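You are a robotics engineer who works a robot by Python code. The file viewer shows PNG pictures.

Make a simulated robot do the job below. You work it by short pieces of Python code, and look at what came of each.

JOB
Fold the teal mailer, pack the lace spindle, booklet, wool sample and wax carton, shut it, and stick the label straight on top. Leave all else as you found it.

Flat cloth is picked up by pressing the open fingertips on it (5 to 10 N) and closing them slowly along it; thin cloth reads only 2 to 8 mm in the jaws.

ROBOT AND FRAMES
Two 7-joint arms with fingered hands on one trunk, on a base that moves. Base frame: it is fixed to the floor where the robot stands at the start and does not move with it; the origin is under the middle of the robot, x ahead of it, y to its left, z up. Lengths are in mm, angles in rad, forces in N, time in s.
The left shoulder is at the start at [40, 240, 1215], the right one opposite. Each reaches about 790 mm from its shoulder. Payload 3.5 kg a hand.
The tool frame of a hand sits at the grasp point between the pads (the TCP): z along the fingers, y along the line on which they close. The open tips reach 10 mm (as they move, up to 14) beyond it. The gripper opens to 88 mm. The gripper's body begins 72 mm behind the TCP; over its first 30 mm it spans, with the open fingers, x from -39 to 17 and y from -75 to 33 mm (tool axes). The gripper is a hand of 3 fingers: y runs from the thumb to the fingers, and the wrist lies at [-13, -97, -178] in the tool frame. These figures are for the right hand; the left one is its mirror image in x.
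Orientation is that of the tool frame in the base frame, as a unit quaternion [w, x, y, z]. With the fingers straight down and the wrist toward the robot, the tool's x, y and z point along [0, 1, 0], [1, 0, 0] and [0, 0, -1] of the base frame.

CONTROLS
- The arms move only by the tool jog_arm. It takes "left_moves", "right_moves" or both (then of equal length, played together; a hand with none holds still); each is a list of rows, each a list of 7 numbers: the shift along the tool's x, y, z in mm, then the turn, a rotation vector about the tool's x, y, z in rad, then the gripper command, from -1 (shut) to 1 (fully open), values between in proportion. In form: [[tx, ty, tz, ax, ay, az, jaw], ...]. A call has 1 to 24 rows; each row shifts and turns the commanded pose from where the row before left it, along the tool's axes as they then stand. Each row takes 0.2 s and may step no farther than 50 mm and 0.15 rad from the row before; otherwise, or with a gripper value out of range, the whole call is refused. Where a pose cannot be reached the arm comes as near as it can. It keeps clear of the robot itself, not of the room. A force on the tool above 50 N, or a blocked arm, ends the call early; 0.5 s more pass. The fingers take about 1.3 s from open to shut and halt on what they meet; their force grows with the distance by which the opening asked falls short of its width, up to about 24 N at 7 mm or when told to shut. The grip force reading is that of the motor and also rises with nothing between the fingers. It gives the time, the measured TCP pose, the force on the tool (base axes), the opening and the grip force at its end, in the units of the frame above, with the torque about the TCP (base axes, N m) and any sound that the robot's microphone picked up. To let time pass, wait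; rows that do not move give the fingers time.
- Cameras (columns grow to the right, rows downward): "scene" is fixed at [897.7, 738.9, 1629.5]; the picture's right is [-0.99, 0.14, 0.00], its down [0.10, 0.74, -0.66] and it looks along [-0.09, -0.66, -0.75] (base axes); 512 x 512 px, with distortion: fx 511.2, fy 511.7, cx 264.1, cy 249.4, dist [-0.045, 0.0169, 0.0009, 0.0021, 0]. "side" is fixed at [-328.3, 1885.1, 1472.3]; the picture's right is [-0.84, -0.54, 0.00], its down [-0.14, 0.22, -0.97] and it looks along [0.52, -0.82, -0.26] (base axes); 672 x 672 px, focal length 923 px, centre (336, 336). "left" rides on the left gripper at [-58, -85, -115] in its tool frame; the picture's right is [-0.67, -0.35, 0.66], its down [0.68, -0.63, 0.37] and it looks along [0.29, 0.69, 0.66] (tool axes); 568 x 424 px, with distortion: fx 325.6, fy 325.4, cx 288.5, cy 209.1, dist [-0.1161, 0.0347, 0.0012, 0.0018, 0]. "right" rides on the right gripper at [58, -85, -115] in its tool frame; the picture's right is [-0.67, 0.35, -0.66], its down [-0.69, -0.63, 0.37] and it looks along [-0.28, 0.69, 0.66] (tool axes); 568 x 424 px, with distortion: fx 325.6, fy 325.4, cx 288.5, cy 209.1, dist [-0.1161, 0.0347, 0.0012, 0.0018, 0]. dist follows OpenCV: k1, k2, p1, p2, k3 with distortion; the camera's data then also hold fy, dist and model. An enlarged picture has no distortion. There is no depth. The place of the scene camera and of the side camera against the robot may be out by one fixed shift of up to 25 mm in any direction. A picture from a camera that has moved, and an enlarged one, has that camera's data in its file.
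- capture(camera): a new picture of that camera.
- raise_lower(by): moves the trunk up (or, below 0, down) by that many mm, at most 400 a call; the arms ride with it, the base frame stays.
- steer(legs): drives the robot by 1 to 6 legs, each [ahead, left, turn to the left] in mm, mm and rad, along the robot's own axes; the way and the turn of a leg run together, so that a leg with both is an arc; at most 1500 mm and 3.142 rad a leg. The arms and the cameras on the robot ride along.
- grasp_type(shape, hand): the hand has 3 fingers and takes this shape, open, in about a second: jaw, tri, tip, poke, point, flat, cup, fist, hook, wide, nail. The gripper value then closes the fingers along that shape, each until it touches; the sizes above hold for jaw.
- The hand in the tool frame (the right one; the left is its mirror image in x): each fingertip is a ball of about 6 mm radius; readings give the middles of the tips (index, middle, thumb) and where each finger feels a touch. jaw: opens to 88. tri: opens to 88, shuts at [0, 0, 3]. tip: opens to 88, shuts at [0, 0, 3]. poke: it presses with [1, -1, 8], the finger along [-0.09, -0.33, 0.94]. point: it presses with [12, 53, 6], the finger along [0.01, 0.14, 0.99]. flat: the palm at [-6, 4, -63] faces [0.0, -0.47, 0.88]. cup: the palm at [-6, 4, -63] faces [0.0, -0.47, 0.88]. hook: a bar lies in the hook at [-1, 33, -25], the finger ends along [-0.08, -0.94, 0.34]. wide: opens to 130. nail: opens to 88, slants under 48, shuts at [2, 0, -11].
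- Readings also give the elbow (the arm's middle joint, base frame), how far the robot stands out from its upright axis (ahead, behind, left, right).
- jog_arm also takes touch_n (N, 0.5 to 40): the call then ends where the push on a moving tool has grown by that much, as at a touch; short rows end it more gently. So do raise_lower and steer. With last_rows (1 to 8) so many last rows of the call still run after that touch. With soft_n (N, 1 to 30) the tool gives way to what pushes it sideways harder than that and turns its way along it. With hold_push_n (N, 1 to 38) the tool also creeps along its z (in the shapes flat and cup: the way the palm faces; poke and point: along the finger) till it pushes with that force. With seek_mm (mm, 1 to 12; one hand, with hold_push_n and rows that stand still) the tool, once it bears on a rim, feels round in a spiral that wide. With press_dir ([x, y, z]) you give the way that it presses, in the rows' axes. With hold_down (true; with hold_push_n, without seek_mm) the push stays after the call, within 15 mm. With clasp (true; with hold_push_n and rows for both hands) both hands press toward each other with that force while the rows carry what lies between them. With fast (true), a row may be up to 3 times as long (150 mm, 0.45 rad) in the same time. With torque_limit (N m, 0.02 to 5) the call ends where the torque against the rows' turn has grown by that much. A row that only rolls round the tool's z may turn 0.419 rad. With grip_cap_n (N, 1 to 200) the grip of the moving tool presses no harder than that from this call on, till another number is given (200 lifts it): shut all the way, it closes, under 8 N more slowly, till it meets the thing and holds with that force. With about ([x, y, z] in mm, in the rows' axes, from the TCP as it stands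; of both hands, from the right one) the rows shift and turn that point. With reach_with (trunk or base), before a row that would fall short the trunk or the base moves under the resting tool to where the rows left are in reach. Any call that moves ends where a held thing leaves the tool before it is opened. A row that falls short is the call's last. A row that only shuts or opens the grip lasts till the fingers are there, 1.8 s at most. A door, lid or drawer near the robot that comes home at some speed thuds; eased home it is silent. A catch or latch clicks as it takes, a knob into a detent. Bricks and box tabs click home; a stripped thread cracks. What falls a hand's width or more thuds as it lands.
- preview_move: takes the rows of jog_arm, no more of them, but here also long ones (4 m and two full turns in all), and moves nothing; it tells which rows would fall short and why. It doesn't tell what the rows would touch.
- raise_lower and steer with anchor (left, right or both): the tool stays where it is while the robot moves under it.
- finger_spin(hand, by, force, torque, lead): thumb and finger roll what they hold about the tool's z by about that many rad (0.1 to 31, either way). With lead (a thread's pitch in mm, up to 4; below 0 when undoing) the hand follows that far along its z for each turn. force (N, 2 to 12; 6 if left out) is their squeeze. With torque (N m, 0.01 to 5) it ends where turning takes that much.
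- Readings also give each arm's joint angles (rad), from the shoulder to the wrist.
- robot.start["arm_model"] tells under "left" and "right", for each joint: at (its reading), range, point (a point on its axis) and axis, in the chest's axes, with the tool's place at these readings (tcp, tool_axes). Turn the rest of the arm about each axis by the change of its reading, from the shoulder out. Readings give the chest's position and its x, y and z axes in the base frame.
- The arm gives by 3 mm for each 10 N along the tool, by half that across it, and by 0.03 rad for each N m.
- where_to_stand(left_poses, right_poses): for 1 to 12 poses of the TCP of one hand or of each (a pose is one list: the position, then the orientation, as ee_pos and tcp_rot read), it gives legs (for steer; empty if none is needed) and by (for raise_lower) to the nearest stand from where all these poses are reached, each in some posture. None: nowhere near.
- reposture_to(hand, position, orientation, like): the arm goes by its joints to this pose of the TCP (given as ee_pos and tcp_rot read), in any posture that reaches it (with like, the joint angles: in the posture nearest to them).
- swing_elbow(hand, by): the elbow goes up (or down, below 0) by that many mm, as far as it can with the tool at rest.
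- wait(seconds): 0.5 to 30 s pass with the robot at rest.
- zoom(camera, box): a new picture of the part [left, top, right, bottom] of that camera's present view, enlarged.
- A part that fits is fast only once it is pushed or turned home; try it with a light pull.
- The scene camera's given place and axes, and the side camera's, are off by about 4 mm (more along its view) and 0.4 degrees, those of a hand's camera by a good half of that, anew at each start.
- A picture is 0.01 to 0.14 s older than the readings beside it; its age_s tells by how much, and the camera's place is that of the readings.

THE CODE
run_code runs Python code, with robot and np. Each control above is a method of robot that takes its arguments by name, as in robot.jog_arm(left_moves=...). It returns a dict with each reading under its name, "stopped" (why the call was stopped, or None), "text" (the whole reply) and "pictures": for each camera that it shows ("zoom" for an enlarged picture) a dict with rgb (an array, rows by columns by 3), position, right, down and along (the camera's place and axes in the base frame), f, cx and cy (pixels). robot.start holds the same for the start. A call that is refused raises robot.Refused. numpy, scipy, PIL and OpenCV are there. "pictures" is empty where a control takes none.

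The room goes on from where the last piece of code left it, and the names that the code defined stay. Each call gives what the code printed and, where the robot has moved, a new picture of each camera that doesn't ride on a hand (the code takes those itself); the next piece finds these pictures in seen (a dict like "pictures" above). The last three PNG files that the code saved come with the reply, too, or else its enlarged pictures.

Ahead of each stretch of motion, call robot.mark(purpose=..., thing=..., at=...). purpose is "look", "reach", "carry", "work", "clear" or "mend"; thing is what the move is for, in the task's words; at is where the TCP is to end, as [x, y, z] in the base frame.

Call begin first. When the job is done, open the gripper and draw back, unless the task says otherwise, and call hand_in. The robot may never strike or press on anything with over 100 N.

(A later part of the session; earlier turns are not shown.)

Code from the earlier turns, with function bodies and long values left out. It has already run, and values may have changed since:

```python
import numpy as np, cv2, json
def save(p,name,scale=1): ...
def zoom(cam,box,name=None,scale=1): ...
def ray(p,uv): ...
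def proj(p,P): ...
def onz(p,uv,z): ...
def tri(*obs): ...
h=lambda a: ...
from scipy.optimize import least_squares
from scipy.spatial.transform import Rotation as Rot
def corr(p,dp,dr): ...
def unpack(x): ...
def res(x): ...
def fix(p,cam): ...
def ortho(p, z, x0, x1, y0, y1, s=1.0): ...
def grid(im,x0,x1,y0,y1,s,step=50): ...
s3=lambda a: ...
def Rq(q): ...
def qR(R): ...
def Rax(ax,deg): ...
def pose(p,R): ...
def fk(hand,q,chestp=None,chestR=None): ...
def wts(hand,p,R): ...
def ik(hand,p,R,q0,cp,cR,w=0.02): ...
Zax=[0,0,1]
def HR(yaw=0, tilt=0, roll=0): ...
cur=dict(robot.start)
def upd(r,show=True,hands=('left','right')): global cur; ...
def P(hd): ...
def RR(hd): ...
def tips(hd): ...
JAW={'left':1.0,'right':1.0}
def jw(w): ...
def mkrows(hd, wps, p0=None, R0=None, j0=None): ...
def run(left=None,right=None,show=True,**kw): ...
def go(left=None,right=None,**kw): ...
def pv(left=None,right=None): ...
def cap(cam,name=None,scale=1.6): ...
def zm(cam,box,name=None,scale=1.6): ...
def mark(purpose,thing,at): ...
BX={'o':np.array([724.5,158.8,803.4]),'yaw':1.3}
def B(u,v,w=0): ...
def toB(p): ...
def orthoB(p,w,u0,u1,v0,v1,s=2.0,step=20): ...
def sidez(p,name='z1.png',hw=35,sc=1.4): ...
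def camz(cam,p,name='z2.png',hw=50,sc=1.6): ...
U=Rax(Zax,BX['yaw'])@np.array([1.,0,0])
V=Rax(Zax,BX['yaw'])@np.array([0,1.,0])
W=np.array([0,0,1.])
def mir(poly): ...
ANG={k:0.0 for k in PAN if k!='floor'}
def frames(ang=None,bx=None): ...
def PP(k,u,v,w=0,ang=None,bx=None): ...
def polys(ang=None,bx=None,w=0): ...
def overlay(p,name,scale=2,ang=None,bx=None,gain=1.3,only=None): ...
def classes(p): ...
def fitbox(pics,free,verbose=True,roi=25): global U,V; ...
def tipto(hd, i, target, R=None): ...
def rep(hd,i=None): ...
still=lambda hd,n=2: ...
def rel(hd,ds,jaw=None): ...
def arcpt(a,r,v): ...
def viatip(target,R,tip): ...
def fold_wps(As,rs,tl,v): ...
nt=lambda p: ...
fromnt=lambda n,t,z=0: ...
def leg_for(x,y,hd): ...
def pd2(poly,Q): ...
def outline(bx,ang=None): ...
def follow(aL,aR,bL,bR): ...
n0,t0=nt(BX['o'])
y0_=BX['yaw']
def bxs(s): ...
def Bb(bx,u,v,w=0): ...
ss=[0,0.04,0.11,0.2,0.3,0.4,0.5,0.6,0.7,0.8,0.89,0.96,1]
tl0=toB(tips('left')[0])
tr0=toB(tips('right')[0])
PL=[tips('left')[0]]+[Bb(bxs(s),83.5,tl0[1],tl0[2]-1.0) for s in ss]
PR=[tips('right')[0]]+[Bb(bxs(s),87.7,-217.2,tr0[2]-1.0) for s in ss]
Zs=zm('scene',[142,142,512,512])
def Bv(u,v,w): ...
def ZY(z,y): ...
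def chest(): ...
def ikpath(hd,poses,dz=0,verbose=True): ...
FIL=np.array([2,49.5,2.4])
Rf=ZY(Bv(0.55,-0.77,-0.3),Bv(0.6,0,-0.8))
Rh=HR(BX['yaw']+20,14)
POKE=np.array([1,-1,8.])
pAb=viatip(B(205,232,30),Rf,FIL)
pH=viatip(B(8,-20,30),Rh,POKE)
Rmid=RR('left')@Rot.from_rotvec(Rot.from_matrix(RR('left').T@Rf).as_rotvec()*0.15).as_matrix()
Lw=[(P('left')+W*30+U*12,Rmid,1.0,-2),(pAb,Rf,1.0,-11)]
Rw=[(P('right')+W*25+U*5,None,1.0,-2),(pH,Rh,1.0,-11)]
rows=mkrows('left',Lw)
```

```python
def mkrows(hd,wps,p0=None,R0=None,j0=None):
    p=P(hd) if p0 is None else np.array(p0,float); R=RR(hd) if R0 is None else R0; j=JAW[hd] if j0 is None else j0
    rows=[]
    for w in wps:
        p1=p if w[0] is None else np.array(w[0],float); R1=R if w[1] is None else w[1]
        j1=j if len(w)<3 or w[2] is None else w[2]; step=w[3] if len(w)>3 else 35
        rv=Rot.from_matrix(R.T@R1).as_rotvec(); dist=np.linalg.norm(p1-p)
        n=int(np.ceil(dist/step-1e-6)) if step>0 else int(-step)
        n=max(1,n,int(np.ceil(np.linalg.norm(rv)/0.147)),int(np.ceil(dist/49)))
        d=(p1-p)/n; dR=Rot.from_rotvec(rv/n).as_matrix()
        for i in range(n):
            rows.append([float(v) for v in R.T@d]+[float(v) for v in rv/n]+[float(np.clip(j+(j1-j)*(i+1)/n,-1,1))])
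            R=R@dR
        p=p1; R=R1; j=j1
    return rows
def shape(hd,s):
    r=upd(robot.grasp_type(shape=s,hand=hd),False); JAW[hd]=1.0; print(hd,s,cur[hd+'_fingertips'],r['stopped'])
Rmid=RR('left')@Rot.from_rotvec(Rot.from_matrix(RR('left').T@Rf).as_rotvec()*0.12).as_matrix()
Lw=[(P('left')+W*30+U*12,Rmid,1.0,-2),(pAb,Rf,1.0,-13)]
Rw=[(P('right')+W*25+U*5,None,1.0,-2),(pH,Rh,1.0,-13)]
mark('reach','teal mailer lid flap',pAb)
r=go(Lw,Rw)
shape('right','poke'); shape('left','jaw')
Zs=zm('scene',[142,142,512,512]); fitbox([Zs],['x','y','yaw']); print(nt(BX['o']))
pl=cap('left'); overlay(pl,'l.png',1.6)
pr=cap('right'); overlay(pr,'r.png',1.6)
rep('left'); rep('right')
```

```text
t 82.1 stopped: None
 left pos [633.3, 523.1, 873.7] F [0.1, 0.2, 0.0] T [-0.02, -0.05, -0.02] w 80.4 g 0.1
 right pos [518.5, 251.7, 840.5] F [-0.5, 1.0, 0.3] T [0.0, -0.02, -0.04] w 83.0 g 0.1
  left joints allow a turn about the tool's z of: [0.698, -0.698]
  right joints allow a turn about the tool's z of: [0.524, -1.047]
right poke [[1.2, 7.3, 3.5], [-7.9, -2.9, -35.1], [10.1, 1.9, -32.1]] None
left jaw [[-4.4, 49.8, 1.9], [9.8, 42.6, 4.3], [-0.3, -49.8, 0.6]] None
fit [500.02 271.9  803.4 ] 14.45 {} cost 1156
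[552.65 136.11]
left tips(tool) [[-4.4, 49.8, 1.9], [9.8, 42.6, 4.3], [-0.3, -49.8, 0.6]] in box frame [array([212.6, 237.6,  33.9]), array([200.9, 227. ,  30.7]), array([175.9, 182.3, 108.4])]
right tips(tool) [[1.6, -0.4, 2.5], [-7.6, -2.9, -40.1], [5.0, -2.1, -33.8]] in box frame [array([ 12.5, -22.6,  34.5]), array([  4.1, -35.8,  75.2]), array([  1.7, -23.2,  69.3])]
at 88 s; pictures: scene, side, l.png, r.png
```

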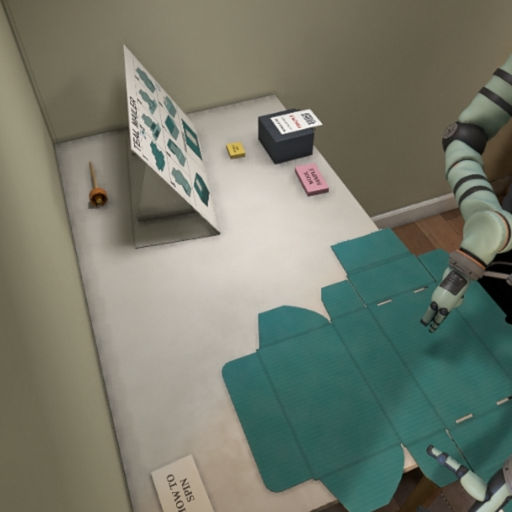

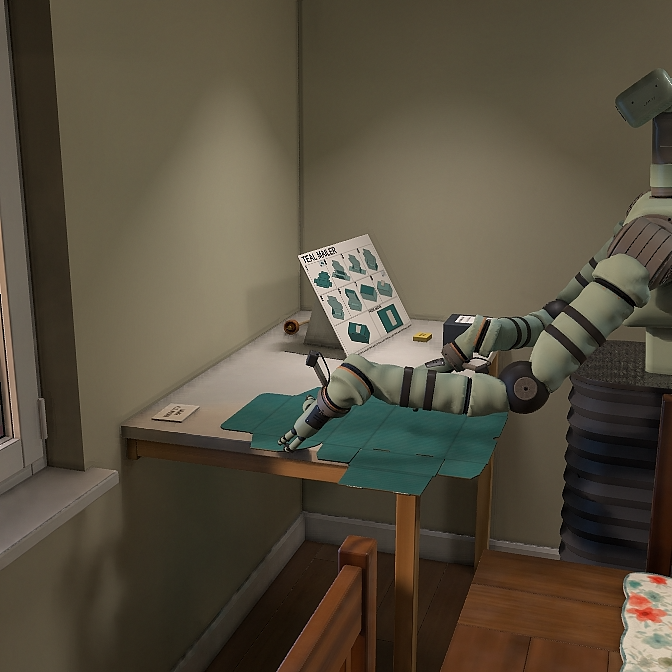

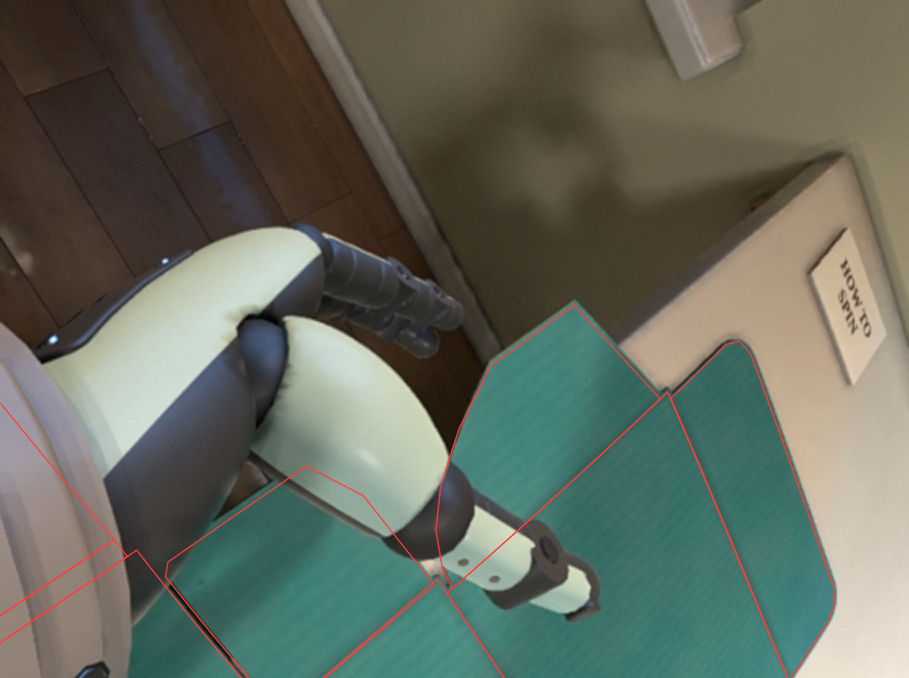

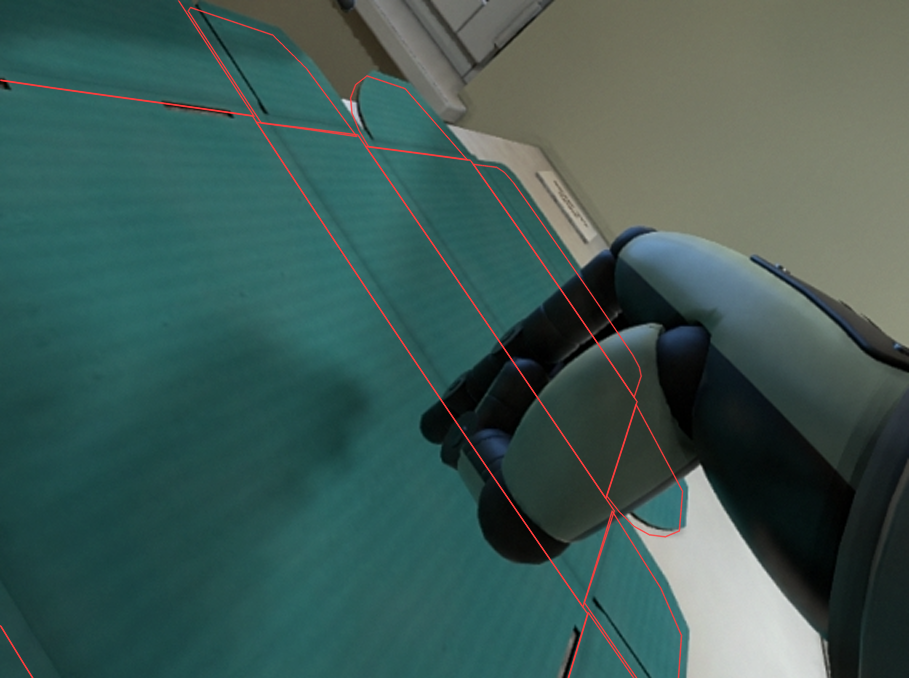

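```python
mark('work','teal mailer: hold the floor down',P('right')-W*28)
r=run(mkrows('left',[(viatip(B(214,228,-19),Rf,FIL),Rf,1.0,-4)]),mkrows('right',[(P('right')-W*24,None,None,-4)]),show=False)
r=run(right=still('right',4),hold_push_n=14,hold_down=True); rep('right')
def backarc(a,r_,v): return B(81.5+r_*np.cos(np.radians(a)),v,-1.5+r_*np.sin(np.radians(a)))
mark('work','teal mailer back wall',viatip(backarc(25,165,152),Rf,FIL))
Lw=[(viatip(B(247,179,-20),Rf,FIL),Rf,None,-4),(viatip(B(248,177,-5),Rf,FIL),Rf,None,-2)]+[(viatip(backarc(a,166,v),Rf,FIL),Rf,None,-1) for a,v in [(5,170),(11,162),(18,156),(25,152)]]
r=run(left=mkrows('left',Lw)+still('left',2)); rep('left')
pl=cap('left','l.png'); a=sidez(B(200,100,40),hw=90)
```

```text
t 90.4 stopped: None
 left pos [639.8, 517.2, 823.6] F [0.5, 0.4, -0.2] T [0.01, -0.02, 0.0] w 80.4 g 0.0
 right pos [517.1, 248.9, 810.8] F [0.4, -1.7, 14.6] T [0.08, -0.01, 0.0] w 0.2 g 0.0
  left_mean force: [-0.17, 0.16, -0.05]
  right_mean force: [0.35, -0.34, 8.96]
  right_still pressing with: 14
  right_touch: [[3.6, 2.9, 8.4], None, None]
  right joints allow a turn about the tool's z of: [0.524, -0.873]
right tips(tool) [[2.3, 0.5, 1.7], [-7.6, -2.9, -40.1], [5.2, -2.3, -33.9]] in box frame [array([ 10.8, -24. ,   5.9]), array([  1.8, -38.4,  45.5]), array([ -0.9, -25.7,  39.7])]
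t 93.4 stopped: None
 left pos [676.6, 451.2, 910.9] F [-0.3, 1.9, -3.0] T [-0.04, 0.06, 0.04] w 80.3 g 0.1
 right pos [517.2, 249.1, 810.9] F [1.0, -0.3, 12.3] T [0.06, -0.08, -0.01] w 0.2 g 0.0
  left_mean force: [-0.66, 1.24, -2.37]
  left_touch: [[-5.5, 44.9, 2.4], [10.2, 46.6, 4.9], None]
  right_mean force: [1.59, -0.43, 12.93]
  right_still pressing with: 14
  right_touch: [[4.5, 3.4, 9.3], None, None]
  left joints allow a turn about the tool's z of: [1.047, -0.873]
left tips(tool) [[-4.4, 48.8, 2.8], [9.9, 51.2, 2.1], [-0.3, -49.8, 0.6]] in box frame [array([236.9, 155.8,  71.8]), array([226.6, 152.8,  62.1]), array([199.7, 101.8, 145.6])]
at 95 s; pictures: scene, side, l.png, z1.png
```

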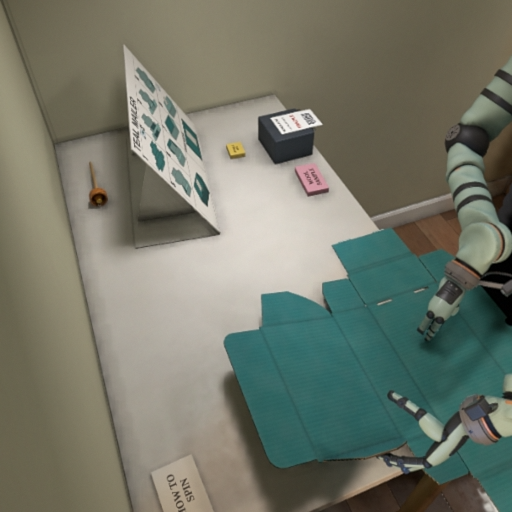

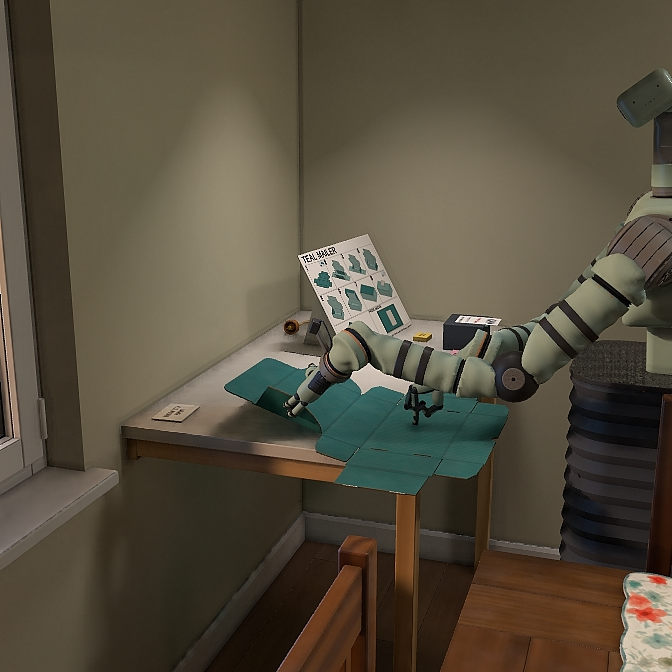

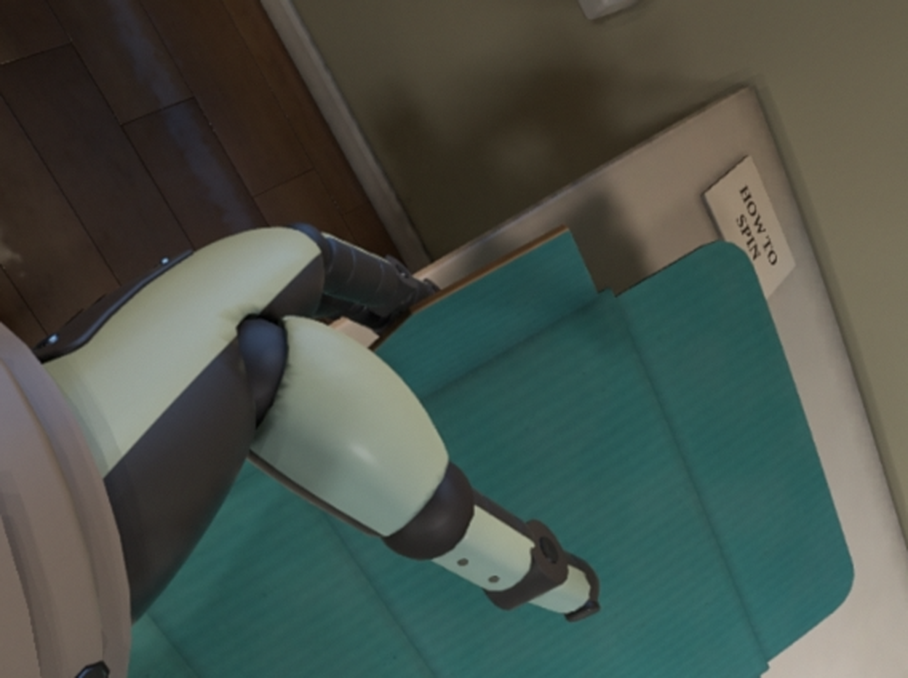

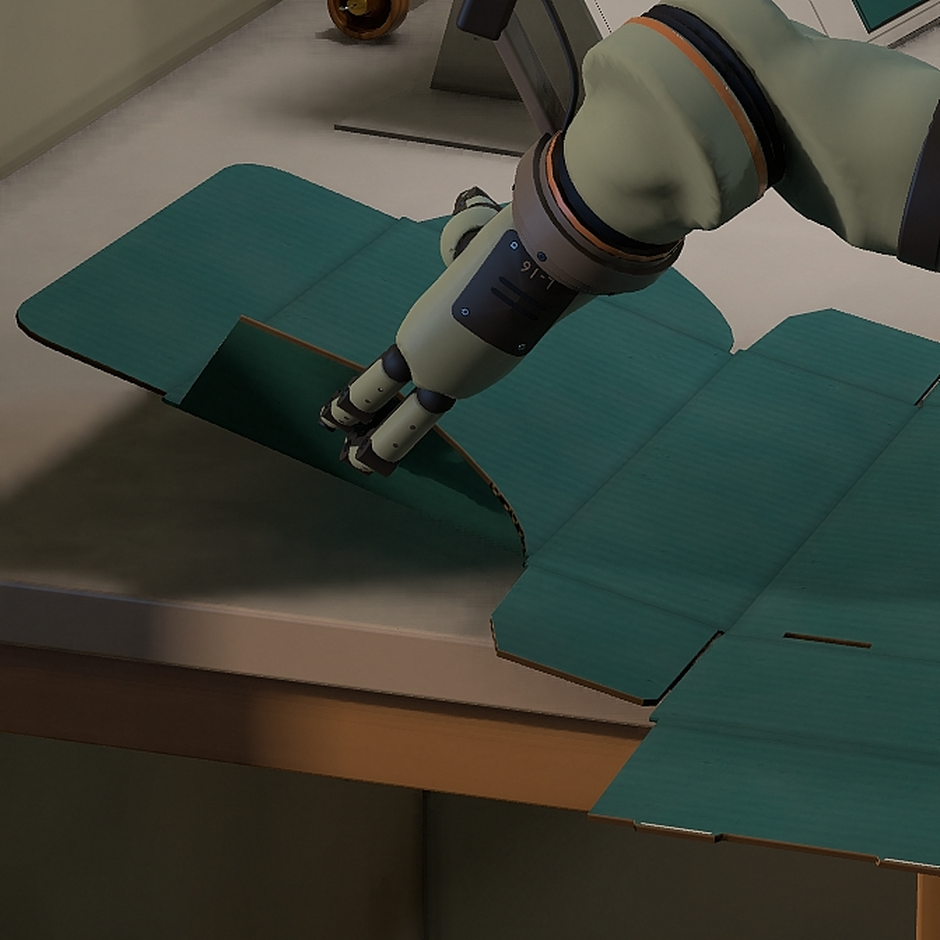

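```python
def fitpts(obs,free,prior=None,verbose=True):
    # obs: (picture, (u,v) in that picture, panel, (u,v,w) flat)
    def setp(x):
        bx=dict(BX); bx['o']=BX['o'].copy(); ang=dict(ANG)
        for f,v in zip(free,x):
            if f=='x': bx['o'][0]+=v
            elif f=='y': bx['o'][1]+=v
            elif f=='yaw': bx['yaw']+=v
            else: ang[f]+=v
        return ang,bx
    def f(x):
        ang,bx=setp(x); r=[]
        for p,uv,k,q in obs:
            X=PP(k,*q,ang=ang,bx=bx); o,d=ray(p,uv); e=(X-o)-d*((X-o)@d); r+=list(e)
        return np.r_[r,x*0.01]
    s=least_squares(f,np.zeros(len(free)))
    ang,bx=setp(s.x); ANG.update(ang); BX.update(bx)
    global U,V
    U=Rax(Zax,BX['yaw'])@np.array([1.,0,0]); V=Rax(Zax,BX['yaw'])@np.array([0,1.,0])
    if verbose: print('fit',BX['o'],round(BX['yaw'],2),{k:round(v,1) for k,v in ANG.items() if v},'res',np.linalg.norm(s.fun[:-len(free)].reshape(-1,3),axis=1).round(1))
sc=lambda uv,s:(uv[0]/s,uv[1]/s)
ANG.update(back=15,flL=50)
fitpts([(a,sc((241,318),1.4),'flL',(292,201,-1.5)),(a,sc((163,397),1.4),'lid',(325,127,-1.5)),(a,sc((493,620),1.4),'ebL',(158.5,188,-1.5)),(a,sc((497,654),1.4),'ebL',(146.5,212,-1.5)),(a,sc((17,316),1.4),'tuck',(396,117,-1.5)),
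 (a,sc((591,814),1.4),'iL',(75.5,309.5,-1.5)),(a,sc((650,720),1.4),'sL',(82.5,222,-1.5)),(pl,sc((568,229),1.6),'flL',(292,201,-1.5))],['back','lid','tuck','flL','x','y'])
a2=sidez(B(200,100,40),hw=90); overlay(a2,'z1.png',1.4)
def inpanel(k,p):
    R,t=frames()[k]; return R.T@(np.array(p)-t)
print([inpanel('flL',t_) for t_ in tips('left')])
```

```text
fit [506.24 270.94 803.4 ] 14.45 {'back': np.float64(12.4), 'lid': np.float64(6.0), 'tuck': np.float64(-0.7), 'flL': np.float64(55.5)} res [1.9 2.1 0.6 1.2 2.5 3.  1.9 1.8]
[array([247.08, 170.33,  -9.63]), array([234.2 , 163.71, -10.61]), array([234.99, 207.12,  81.17])]
at 97 s; pictures: z1.png
```

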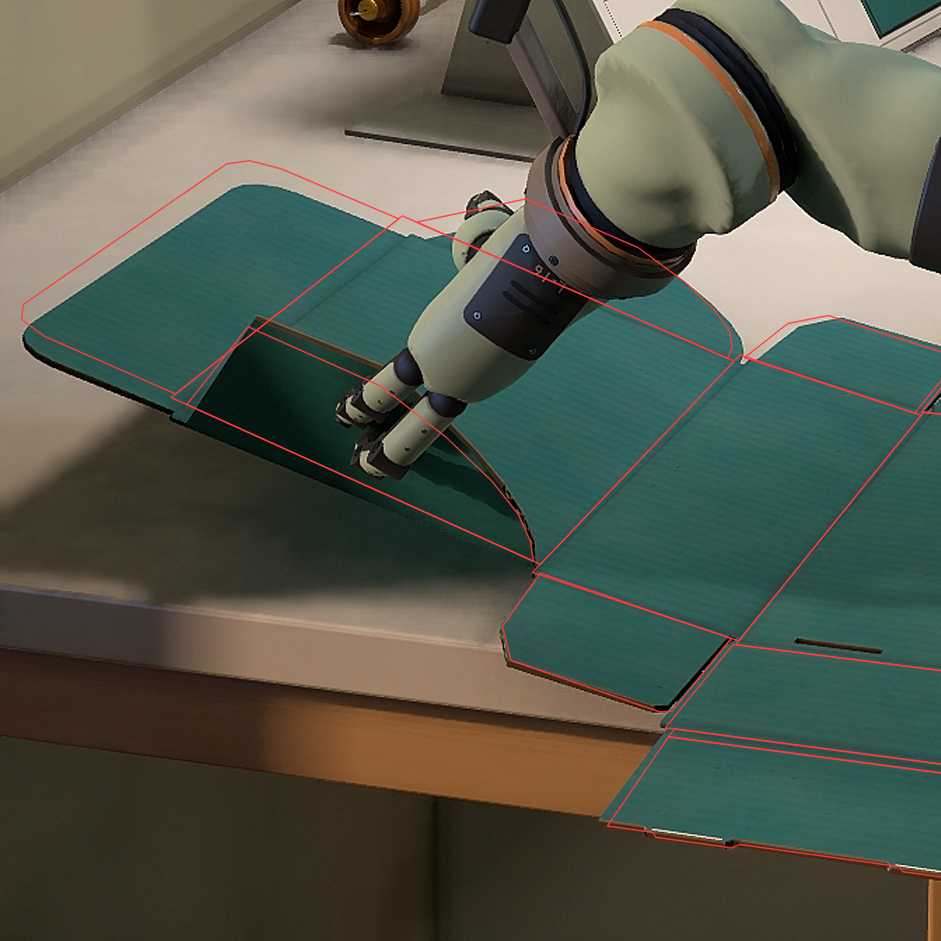

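```python
BX['o'][:2]=[502,271.5]
ANG.update(back=11,lid=5,tuck=-1,flL=62)
Fm=tips('left')[:2].mean(0)
nrm=frames()['flL'][0]@np.array([0,0,-1.])
R0=RR('left'); 
def Rpinch(n,zdes): 
    n=n/np.linalg.norm(n); z=np.array(zdes)-n*(np.dot(zdes,n)); return ZY(z,n)
R1=Rpinch(0.65*nrm+0.35*R0[:,1],R0[:,2]); rv=Rot.from_matrix(R0.T@R1).as_rotvec(); print(np.degrees(np.linalg.norm(rv)),(Rax(Zax,-BX['yaw'])@R1).T)
N=7; wps=[]
for i in range(1,N+1):
    s=i/N; R=R0@Rot.from_rotvec(rv*s).as_matrix()
    wps.append((Fm-R@np.array([2.7,50-42.5*s,2.5]),R,1-2*s,-1))
pv(left=wps)
mark('reach','teal mailer lid flap',wps[-1][0])
r=run(left=mkrows('left',wps)+[[0,0,0,0,0,0,-1]]*2,grip_cap_n=16); rep('left')
pl=cap('left','l.png'); a=sidez(B(200,100,40),hw=90)
```

```text
18.96876252732387 [[-0.71 -0.28 -0.64]
 [ 0.21  0.79 -0.58]
 [ 0.67 -0.55 -0.51]]
7 rows: every row is in reach
left fingertips at the last pose, as now bent (base frame): [[693.0, 508.0, 856.0], [684.0, 509.0, 841.0], [687.0, 433.0, 907.0]]
t 100.9 stopped: None
 left pos [685.2, 473.9, 878.8] F [0.4, 0.7, -1.7] T [0.01, 0.0, -0.03] w 23.1 g 16.1
 right pos [515.6, 249.9, 809.6] F [-3.6, -3.5, 15.5] T [0.08, -0.06, 0.03] w 0.2 g 0.0
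  left_mean force: [0.51, 0.93, -0.79]
  left_touch: [[-5.2, 9.0, 3.3], None, None]
  right_mean force: [-4.31, -2.99, 14.92]
  right_still pressing with: 14
  right_touch: [[3.4, 6.0, 8.3], None, None]
  left joints allow a turn about the tool's z of: [1.92, -0.873]
left tips(tool) [[-4.9, 14.9, 1.9], [8.7, 15.6, 1.2], [-1.4, -2.6, -1.9]] in box frame [array([235.7, 162.4,  69. ]), array([225.7, 159.5,  60.2]), array([227.1, 149.7,  78.8])]
at 101 s; pictures: scene, side, l.png, z1.png
```

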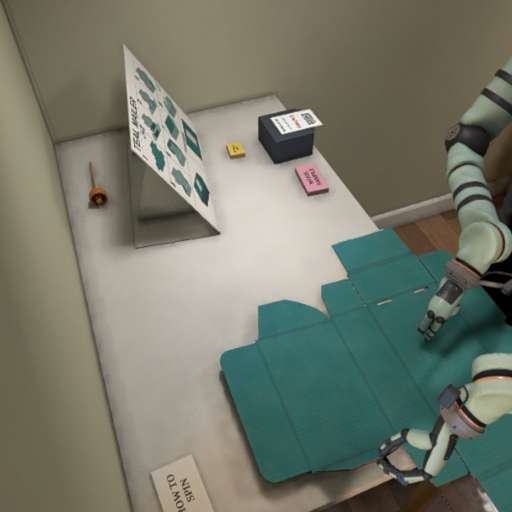

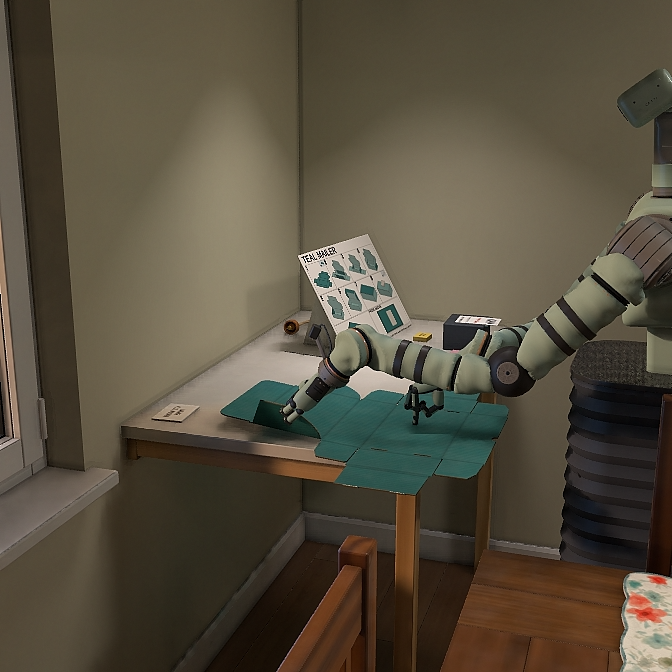

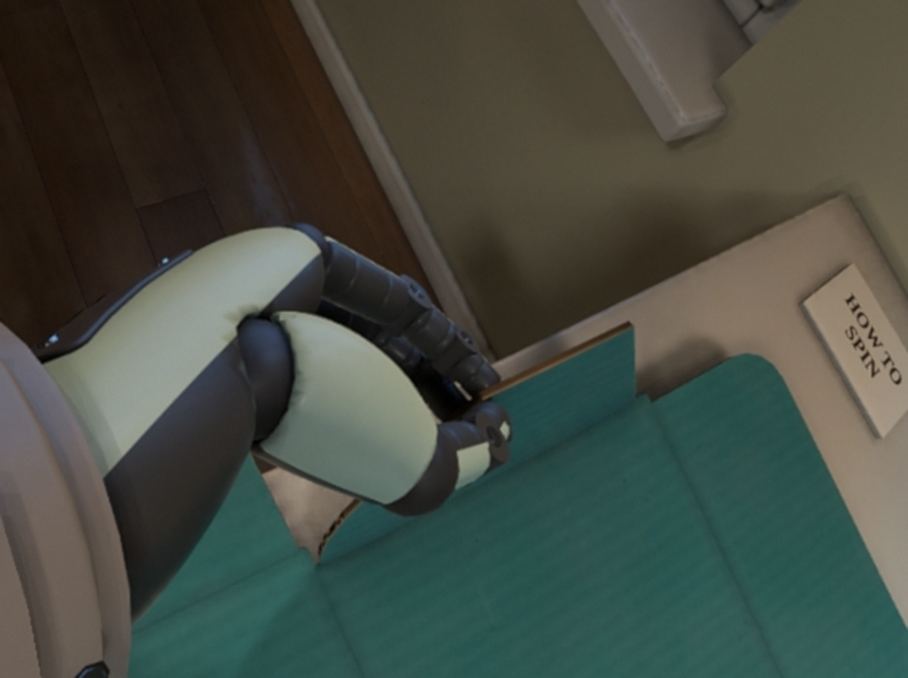

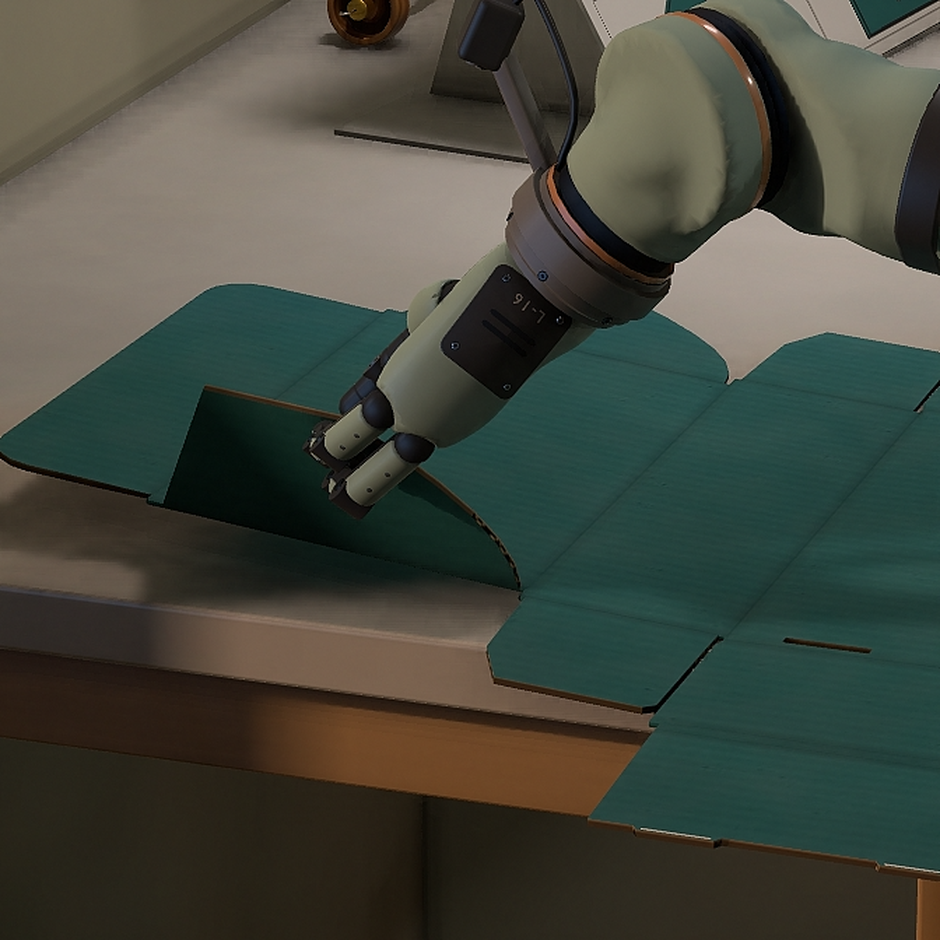

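```python
r=upd(robot.wait(seconds=0.5)); rep('left')
pl=cap('left'); a=sidez(B(200,100,40),hw=90)
b=camz('left',P('left'),'z2.png',hw=70)
```

```text
t 101.5 stopped: None
 left pos [684.9, 474.2, 878.8] F [0.2, 2.3, 0.1] T [0.03, -0.01, 0.02] w 14.3 g 16.4
 right pos [515.6, 249.8, 809.6] F [-3.3, -3.5, 14.6] T [0.1, -0.03, 0.0] w 0.2 g 0.0
  left_mean force: [0.07, 1.76, -0.05]
  left_touch: [[-5.7, 7.3, 3.2], [9.4, 8.1, 2.8], [-1.6, 3.7, -3.1]]
  right_mean force: [-4.29, -3.21, 14.82]
  right_still pressing with: 14
  right_touch: [[3.1, 6.3, 9.3], None, None]
left tips(tool) [[-4.5, 11.0, 2.1], [8.8, 11.7, 2.4], [-0.4, -1.3, -2.2]] in box frame [array([234.6, 159.5,  70.9]), array([225.4, 156.1,  61.8]), array([226.2, 151. ,  77.5])]
at 101 s; pictures: scene, side, z1.png, z2.png
```

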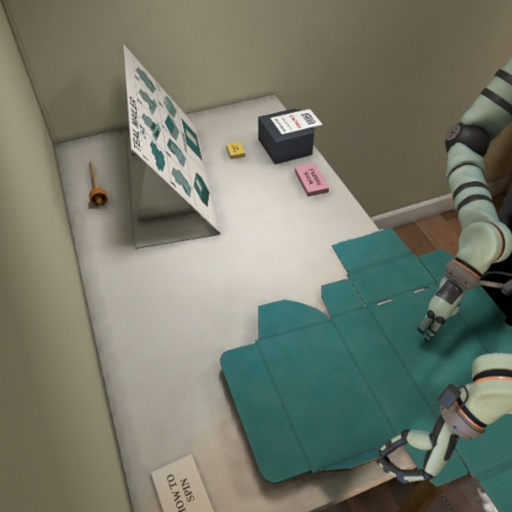

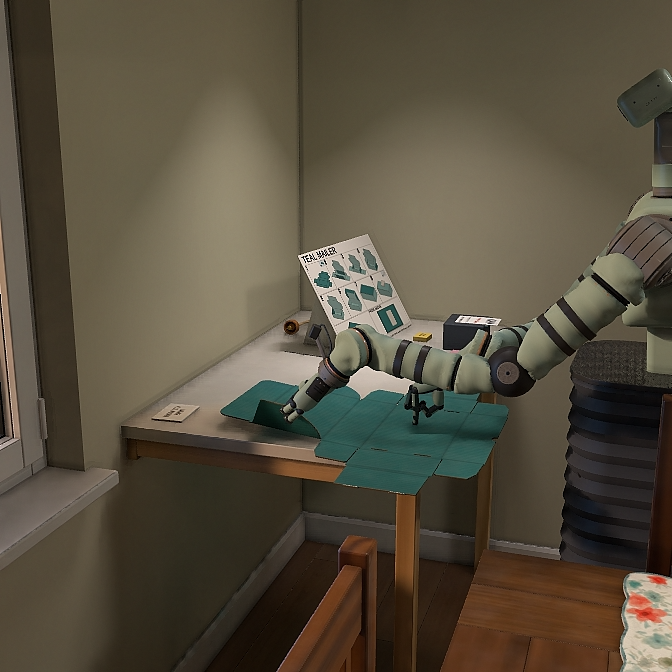

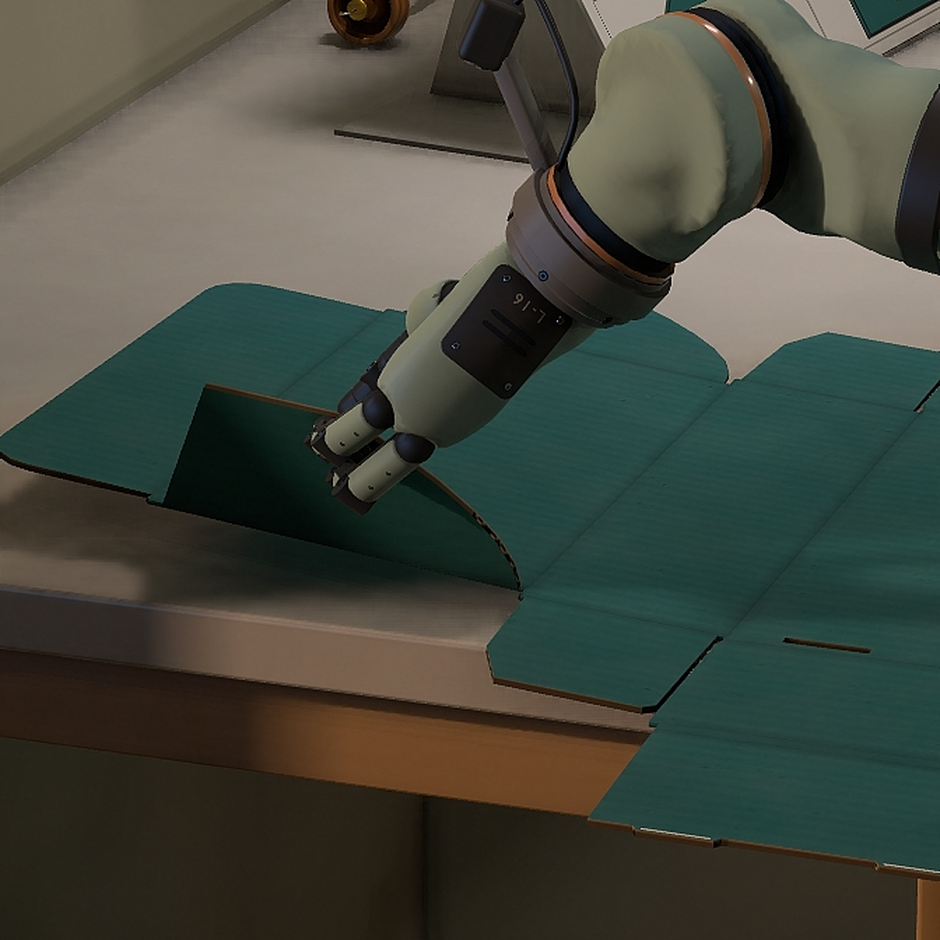

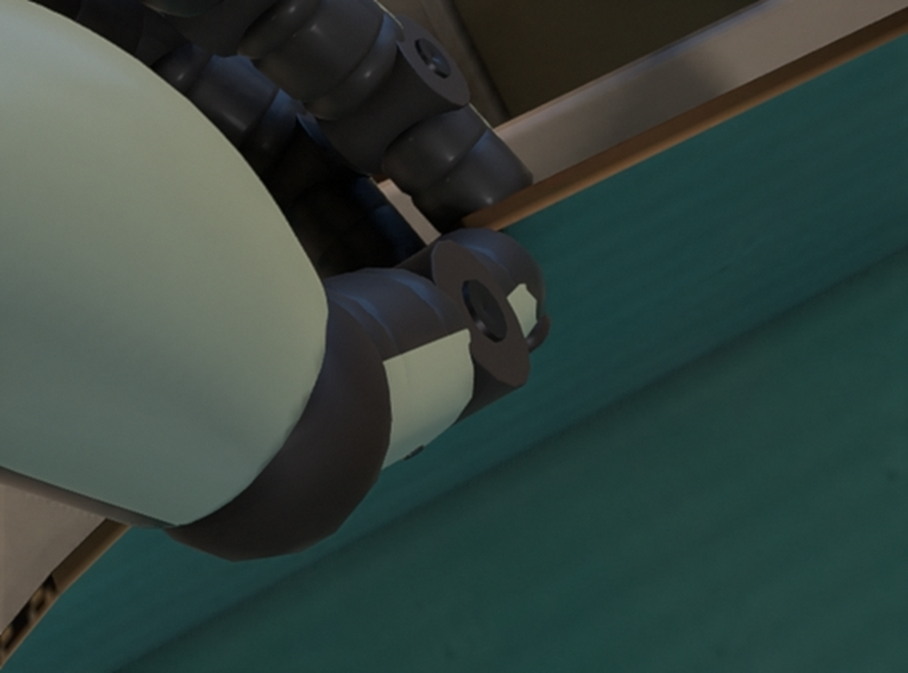

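```python
fitpts([(a,sc((205,386),1.4),'flL',(292,201,-1.5)),(a,sc((147,499),1.4),'lid',(325,127,-1.5)),(a,sc((487,648),1.4),'ebL',(158.5,188,-1.5)),(a,sc((494,682),1.4),'ebL',(146.5,212,-1.5)),
 (a,sc((591,818),1.4),'iL',(75.5,309.5,-1.5)),(a,sc((650,725),1.4),'sL',(82.5,222,-1.5)),(pl,sc((631,325),1.6),'flL',(292,201,-1.5))],['back','lid','flL'])
print([inpanel('flL',t_).round(1) for t_ in tips('left')])
Rp,tp=frames()['flL']; nrm=Rp@[0,0,-1.]
R1=Rpinch(0.8*nrm+0.2*RR('left')[:,1],RR('left')[:,2]); print(np.degrees(np.arccos(nrm@RR('left')[:,1])),(Rax(Zax,-BX['yaw'])@R1).T)
c0=inpanel('flL',P('left')+RR('left')@[1,5,1]); print(c0)
tgt=Rp@np.array([238,170,c0[2]])+tp-R1@np.array([1,2,1])
mark('mend','teal mailer lid flap',tgt)
wps=[(None,None,jw(16),-2),(tgt,R1,jw(16),-3),(None,None,-1,-1)]
r=run(left=mkrows('left',wps)+[[0,0,0,0,0,0,-1]]*3,grip_cap_n=20); rep('left')
print([inpanel('flL',t_).round(1) for t_ in tips('left')])
a=sidez(B(200,100,40),hw=90); b=camz('left',P('left'),'z2.png',hw=70)
```

```text
fit [502.  271.5 803.4] 14.45 {'back': np.float64(6.5), 'lid': np.float64(-0.6), 'tuck': -1, 'flL': np.float64(63.8)} res [1.1 1.3 3.8 4.5 6.4 5.4 1.7]
[array([241.1, 191.1,  -6.2]), array([231.1, 182.3,  -6.7]), array([233.5, 194. ,   4.8])]
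13.742313928082462 [[-0.71 -0.28 -0.64]
 [ 0.08  0.88 -0.47]
 [ 0.7  -0.38 -0.6 ]]
[235.33 189.57  -0.59]
t 104.2 stopped: None
 left pos [692.2, 469.4, 862.3] F [-0.1, 3.0, -0.2] T [0.06, -0.02, 0.02] w 8.8 g 20.1
 right pos [516.1, 250.0, 809.5] F [-3.6, -2.8, 14.1] T [0.11, -0.06, 0.05] w 0.2 g 0.0
  left_mean force: [-0.21, 1.59, -0.25]
  left_touch: [[-3.3, 9.3, 3.4], [9.8, 9.6, 3.3], [-0.8, 5.7, -0.8]]
  right_mean force: [-3.58, -2.79, 14.46]
  right_still pressing with: 14
  right_touch: [[2.9, 7.4, 8.8], None, None]
  left joints allow a turn about the tool's z of: [1.222, -0.873]
left tips(tool) [[-3.3, 12.9, 2.1], [9.9, 13.5, 1.8], [-0.9, 2.0, 0.1]] in box frame [array([238.4, 155.6,  53.7]), array([228.9, 152.6,  45.1]), array([234.4, 146.2,  58.5])]
[array([243.2, 173.7, -10.5]), array([232.9, 165.5, -11.1]), array([239.7, 174.2,   0.3])]
at 104 s; pictures: scene, side, z1.png, z2.png
```

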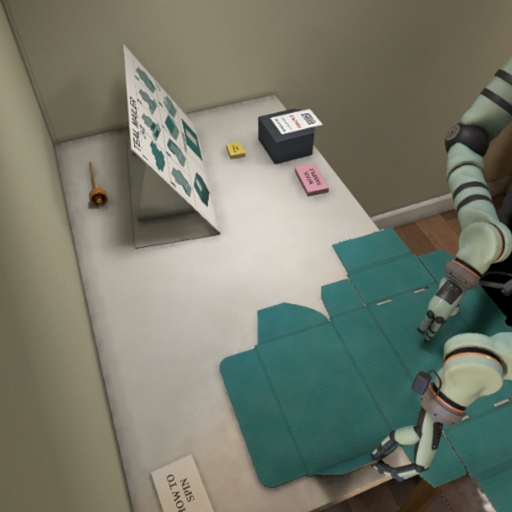

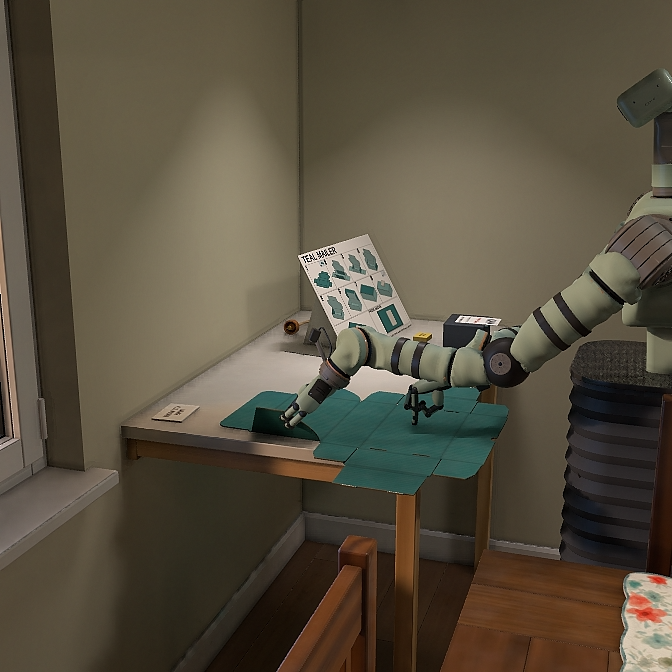

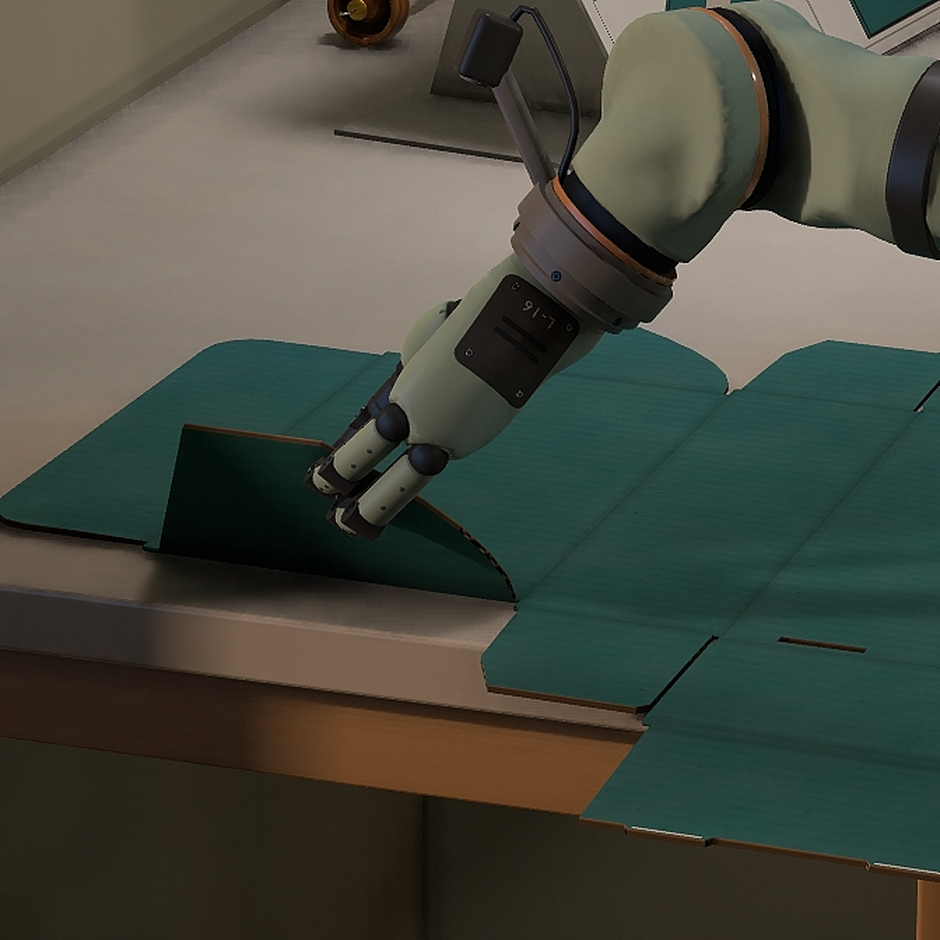

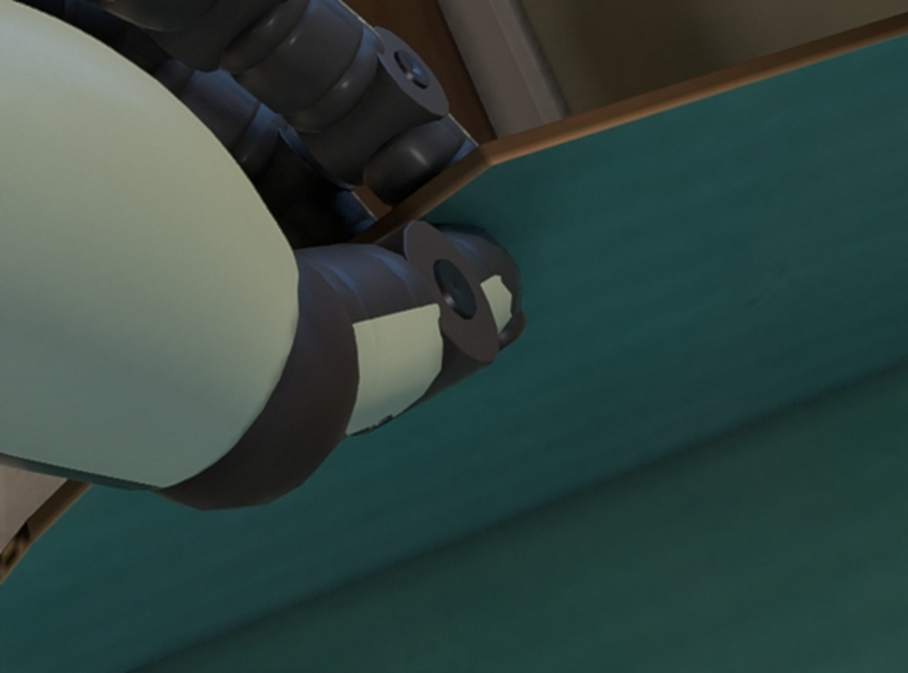

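```python
Zs=zm('scene',[142,142,512,512]); ANG.update(back=3,lid=-1,tuck=0,flL=66)
fitpts([(a,sc((184,426),1.4),'flL',(292,201,-1.5)),(a,sc((143,546),1.4),'lid',(325,127,-1.5)),(a,sc((322,443),1.4),'flL',(236,201,-1.5)),(b,sc((485,153),1.6),'flL',(236,201,-1.5))],['back','lid','flL'])
fitbox([Zs],['x','y','yaw'])
fitpts([(a,sc((184,426),1.4),'flL',(292,201,-1.5)),(a,sc((143,546),1.4),'lid',(325,127,-1.5)),(a,sc((322,443),1.4),'flL',(236,201,-1.5)),(b,sc((485,153),1.6),'flL',(236,201,-1.5))],['back','lid','flL'])
GP=np.array([1.2,7.5,1.0])   # pinch point in the tool frame
g0=inpanel('flL',P('left')+RR('left')@GP); print(g0,toB(P('left')))
overlay(Zs,'z1.png')
def flap_pose(back,lid,th,zdes,g=None):
    g=g0 if g is None else g
    ang=dict(ANG,back=back,lid=lid,flL=th); Rp,tp=frames(ang)['flL']
    R=Rpinch(Rp@[0,0,-1.],Bv(*zdes)); return Rp@g+tp-R@GP,R
th0=ANG['flL']
plan=[(12,2,th0-1,(0.70,-0.38,-0.60)),(22,4,th0-4,(0.70,-0.38,-0.58)),(34,6,56,(0.70,-0.4,-0.55)),(46,7,52,(0.70,-0.42,-0.52)),(58,8,48,(0.70,-0.45,-0.50)),(70,8,44,(0.70,-0.48,-0.48)),(82,8,41,(0.72,-0.5,-0.45)),(92,8,39,(0.73,-0.5,-0.42)),(101,8,38,(0.74,-0.5,-0.40)),(108,8,37,(0.75,-0.5,-0.38)),(114,8,36,(0.76,-0.5,-0.36))]
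poses=[flap_pose(*p) for p in plan]
ikpath('left',poses)
pv(left=[(p,R,-1,-1) for p,R in poses])
```

```text
fit [502.  271.5 803.4] 14.45 {'back': np.float64(5.3), 'lid': np.float64(-6.5), 'flL': np.float64(63.9)} res [1.1 3.2 2.  3. ]
fit [503.8 273.9 803.4] 13.3 {'back': np.float64(5.3), 'lid': np.float64(-6.5), 'flL': np.float64(63.9)} cost 7555
fit [503.8 273.9 803.4] 13.3 {'back': np.float64(0.9), 'lid': np.float64(0.4), 'flL': np.float64(63.3)} res [0.6 0.7 1.3 0.9]
[229.84 185.77  -0.8 ] [228.32 146.92  58.9 ]
[213. 148.  87.] err 0.0 0.0 [ 0.71  0.21  0.06  1.17  0.26 -1.34  2.42] elb [-216.  152.  193.] wr [ 68. 129. 228.] sw 522
[193. 151. 109.] err 0.0 0.0 [ 0.61  0.24  0.07  1.36  0.38 -1.36  2.32] elb [-239.  169.  176.] wr [ 40. 149. 242.] sw 493
[166. 154. 129.] err 0.0 0.0 [ 0.5   0.29  0.06  1.55  0.51 -1.35  2.2 ] elb [-268.  191.  162.] wr [  4. 170. 250.] sw 459
[138. 157. 143.] err 0.0 0.0 [ 0.39  0.36  0.05  1.7   0.63 -1.28  2.06] elb [-299.  217.  154.] wr [-30. 190. 252.] sw 431
[107. 161. 150.] err 0.0 0.0 [ 0.28  0.44  0.04  1.82  0.71 -1.18  1.92] elb [-332.  244.  151.] wr [-64. 207. 248.] sw 407
[ 78. 164. 152.] err 0.0 0.0 [ 0.17  0.51  0.02  1.91  0.73 -1.03  1.77] elb [-367.  267.  152.] wr [-97. 220. 239.] sw 387
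[ 48. 166. 148.] err 0.0 0.0 [ 0.04  0.55  0.01  1.98  0.66 -0.83  1.62] elb [-406.  278.  152.] wr [-132.  226.  220.] sw 370
[ 24. 168. 140.] err 0.0 0.0 [-0.07  0.54 -0.    2.02  0.54 -0.64  1.5 ] elb [-440.  278.  151.] wr [-161.  227.  198.] sw 361
[  4. 168. 129.] err 0.0 0.0 [-0.16  0.49 -0.    2.03  0.4  -0.46  1.39] elb [-469.  265.  146.] wr [-187.  223.  174.] sw 358
[-11. 169. 119.] err 0.0 0.0 [-0.22  0.45 -0.01  2.02  0.29 -0.29  1.29] elb [-490.  253.  144.] wr [-205.  221.  151.] sw 362
[-22. 170. 109.] err 0.0 0.0 [-0.26  0.41 -0.01  1.98  0.2  -0.13  1.21] elb [-504.  242.  141.] wr [-218.  219.  129.] sw 371
15 rows: every row is in reach
left fingertips at the last pose, as now bent (base frame): [[453.0, 439.0, 918.0], [451.0, 447.0, 907.0], [445.0, 434.0, 912.0]]
at 104 s; pictures: scene, side, z1.png
```

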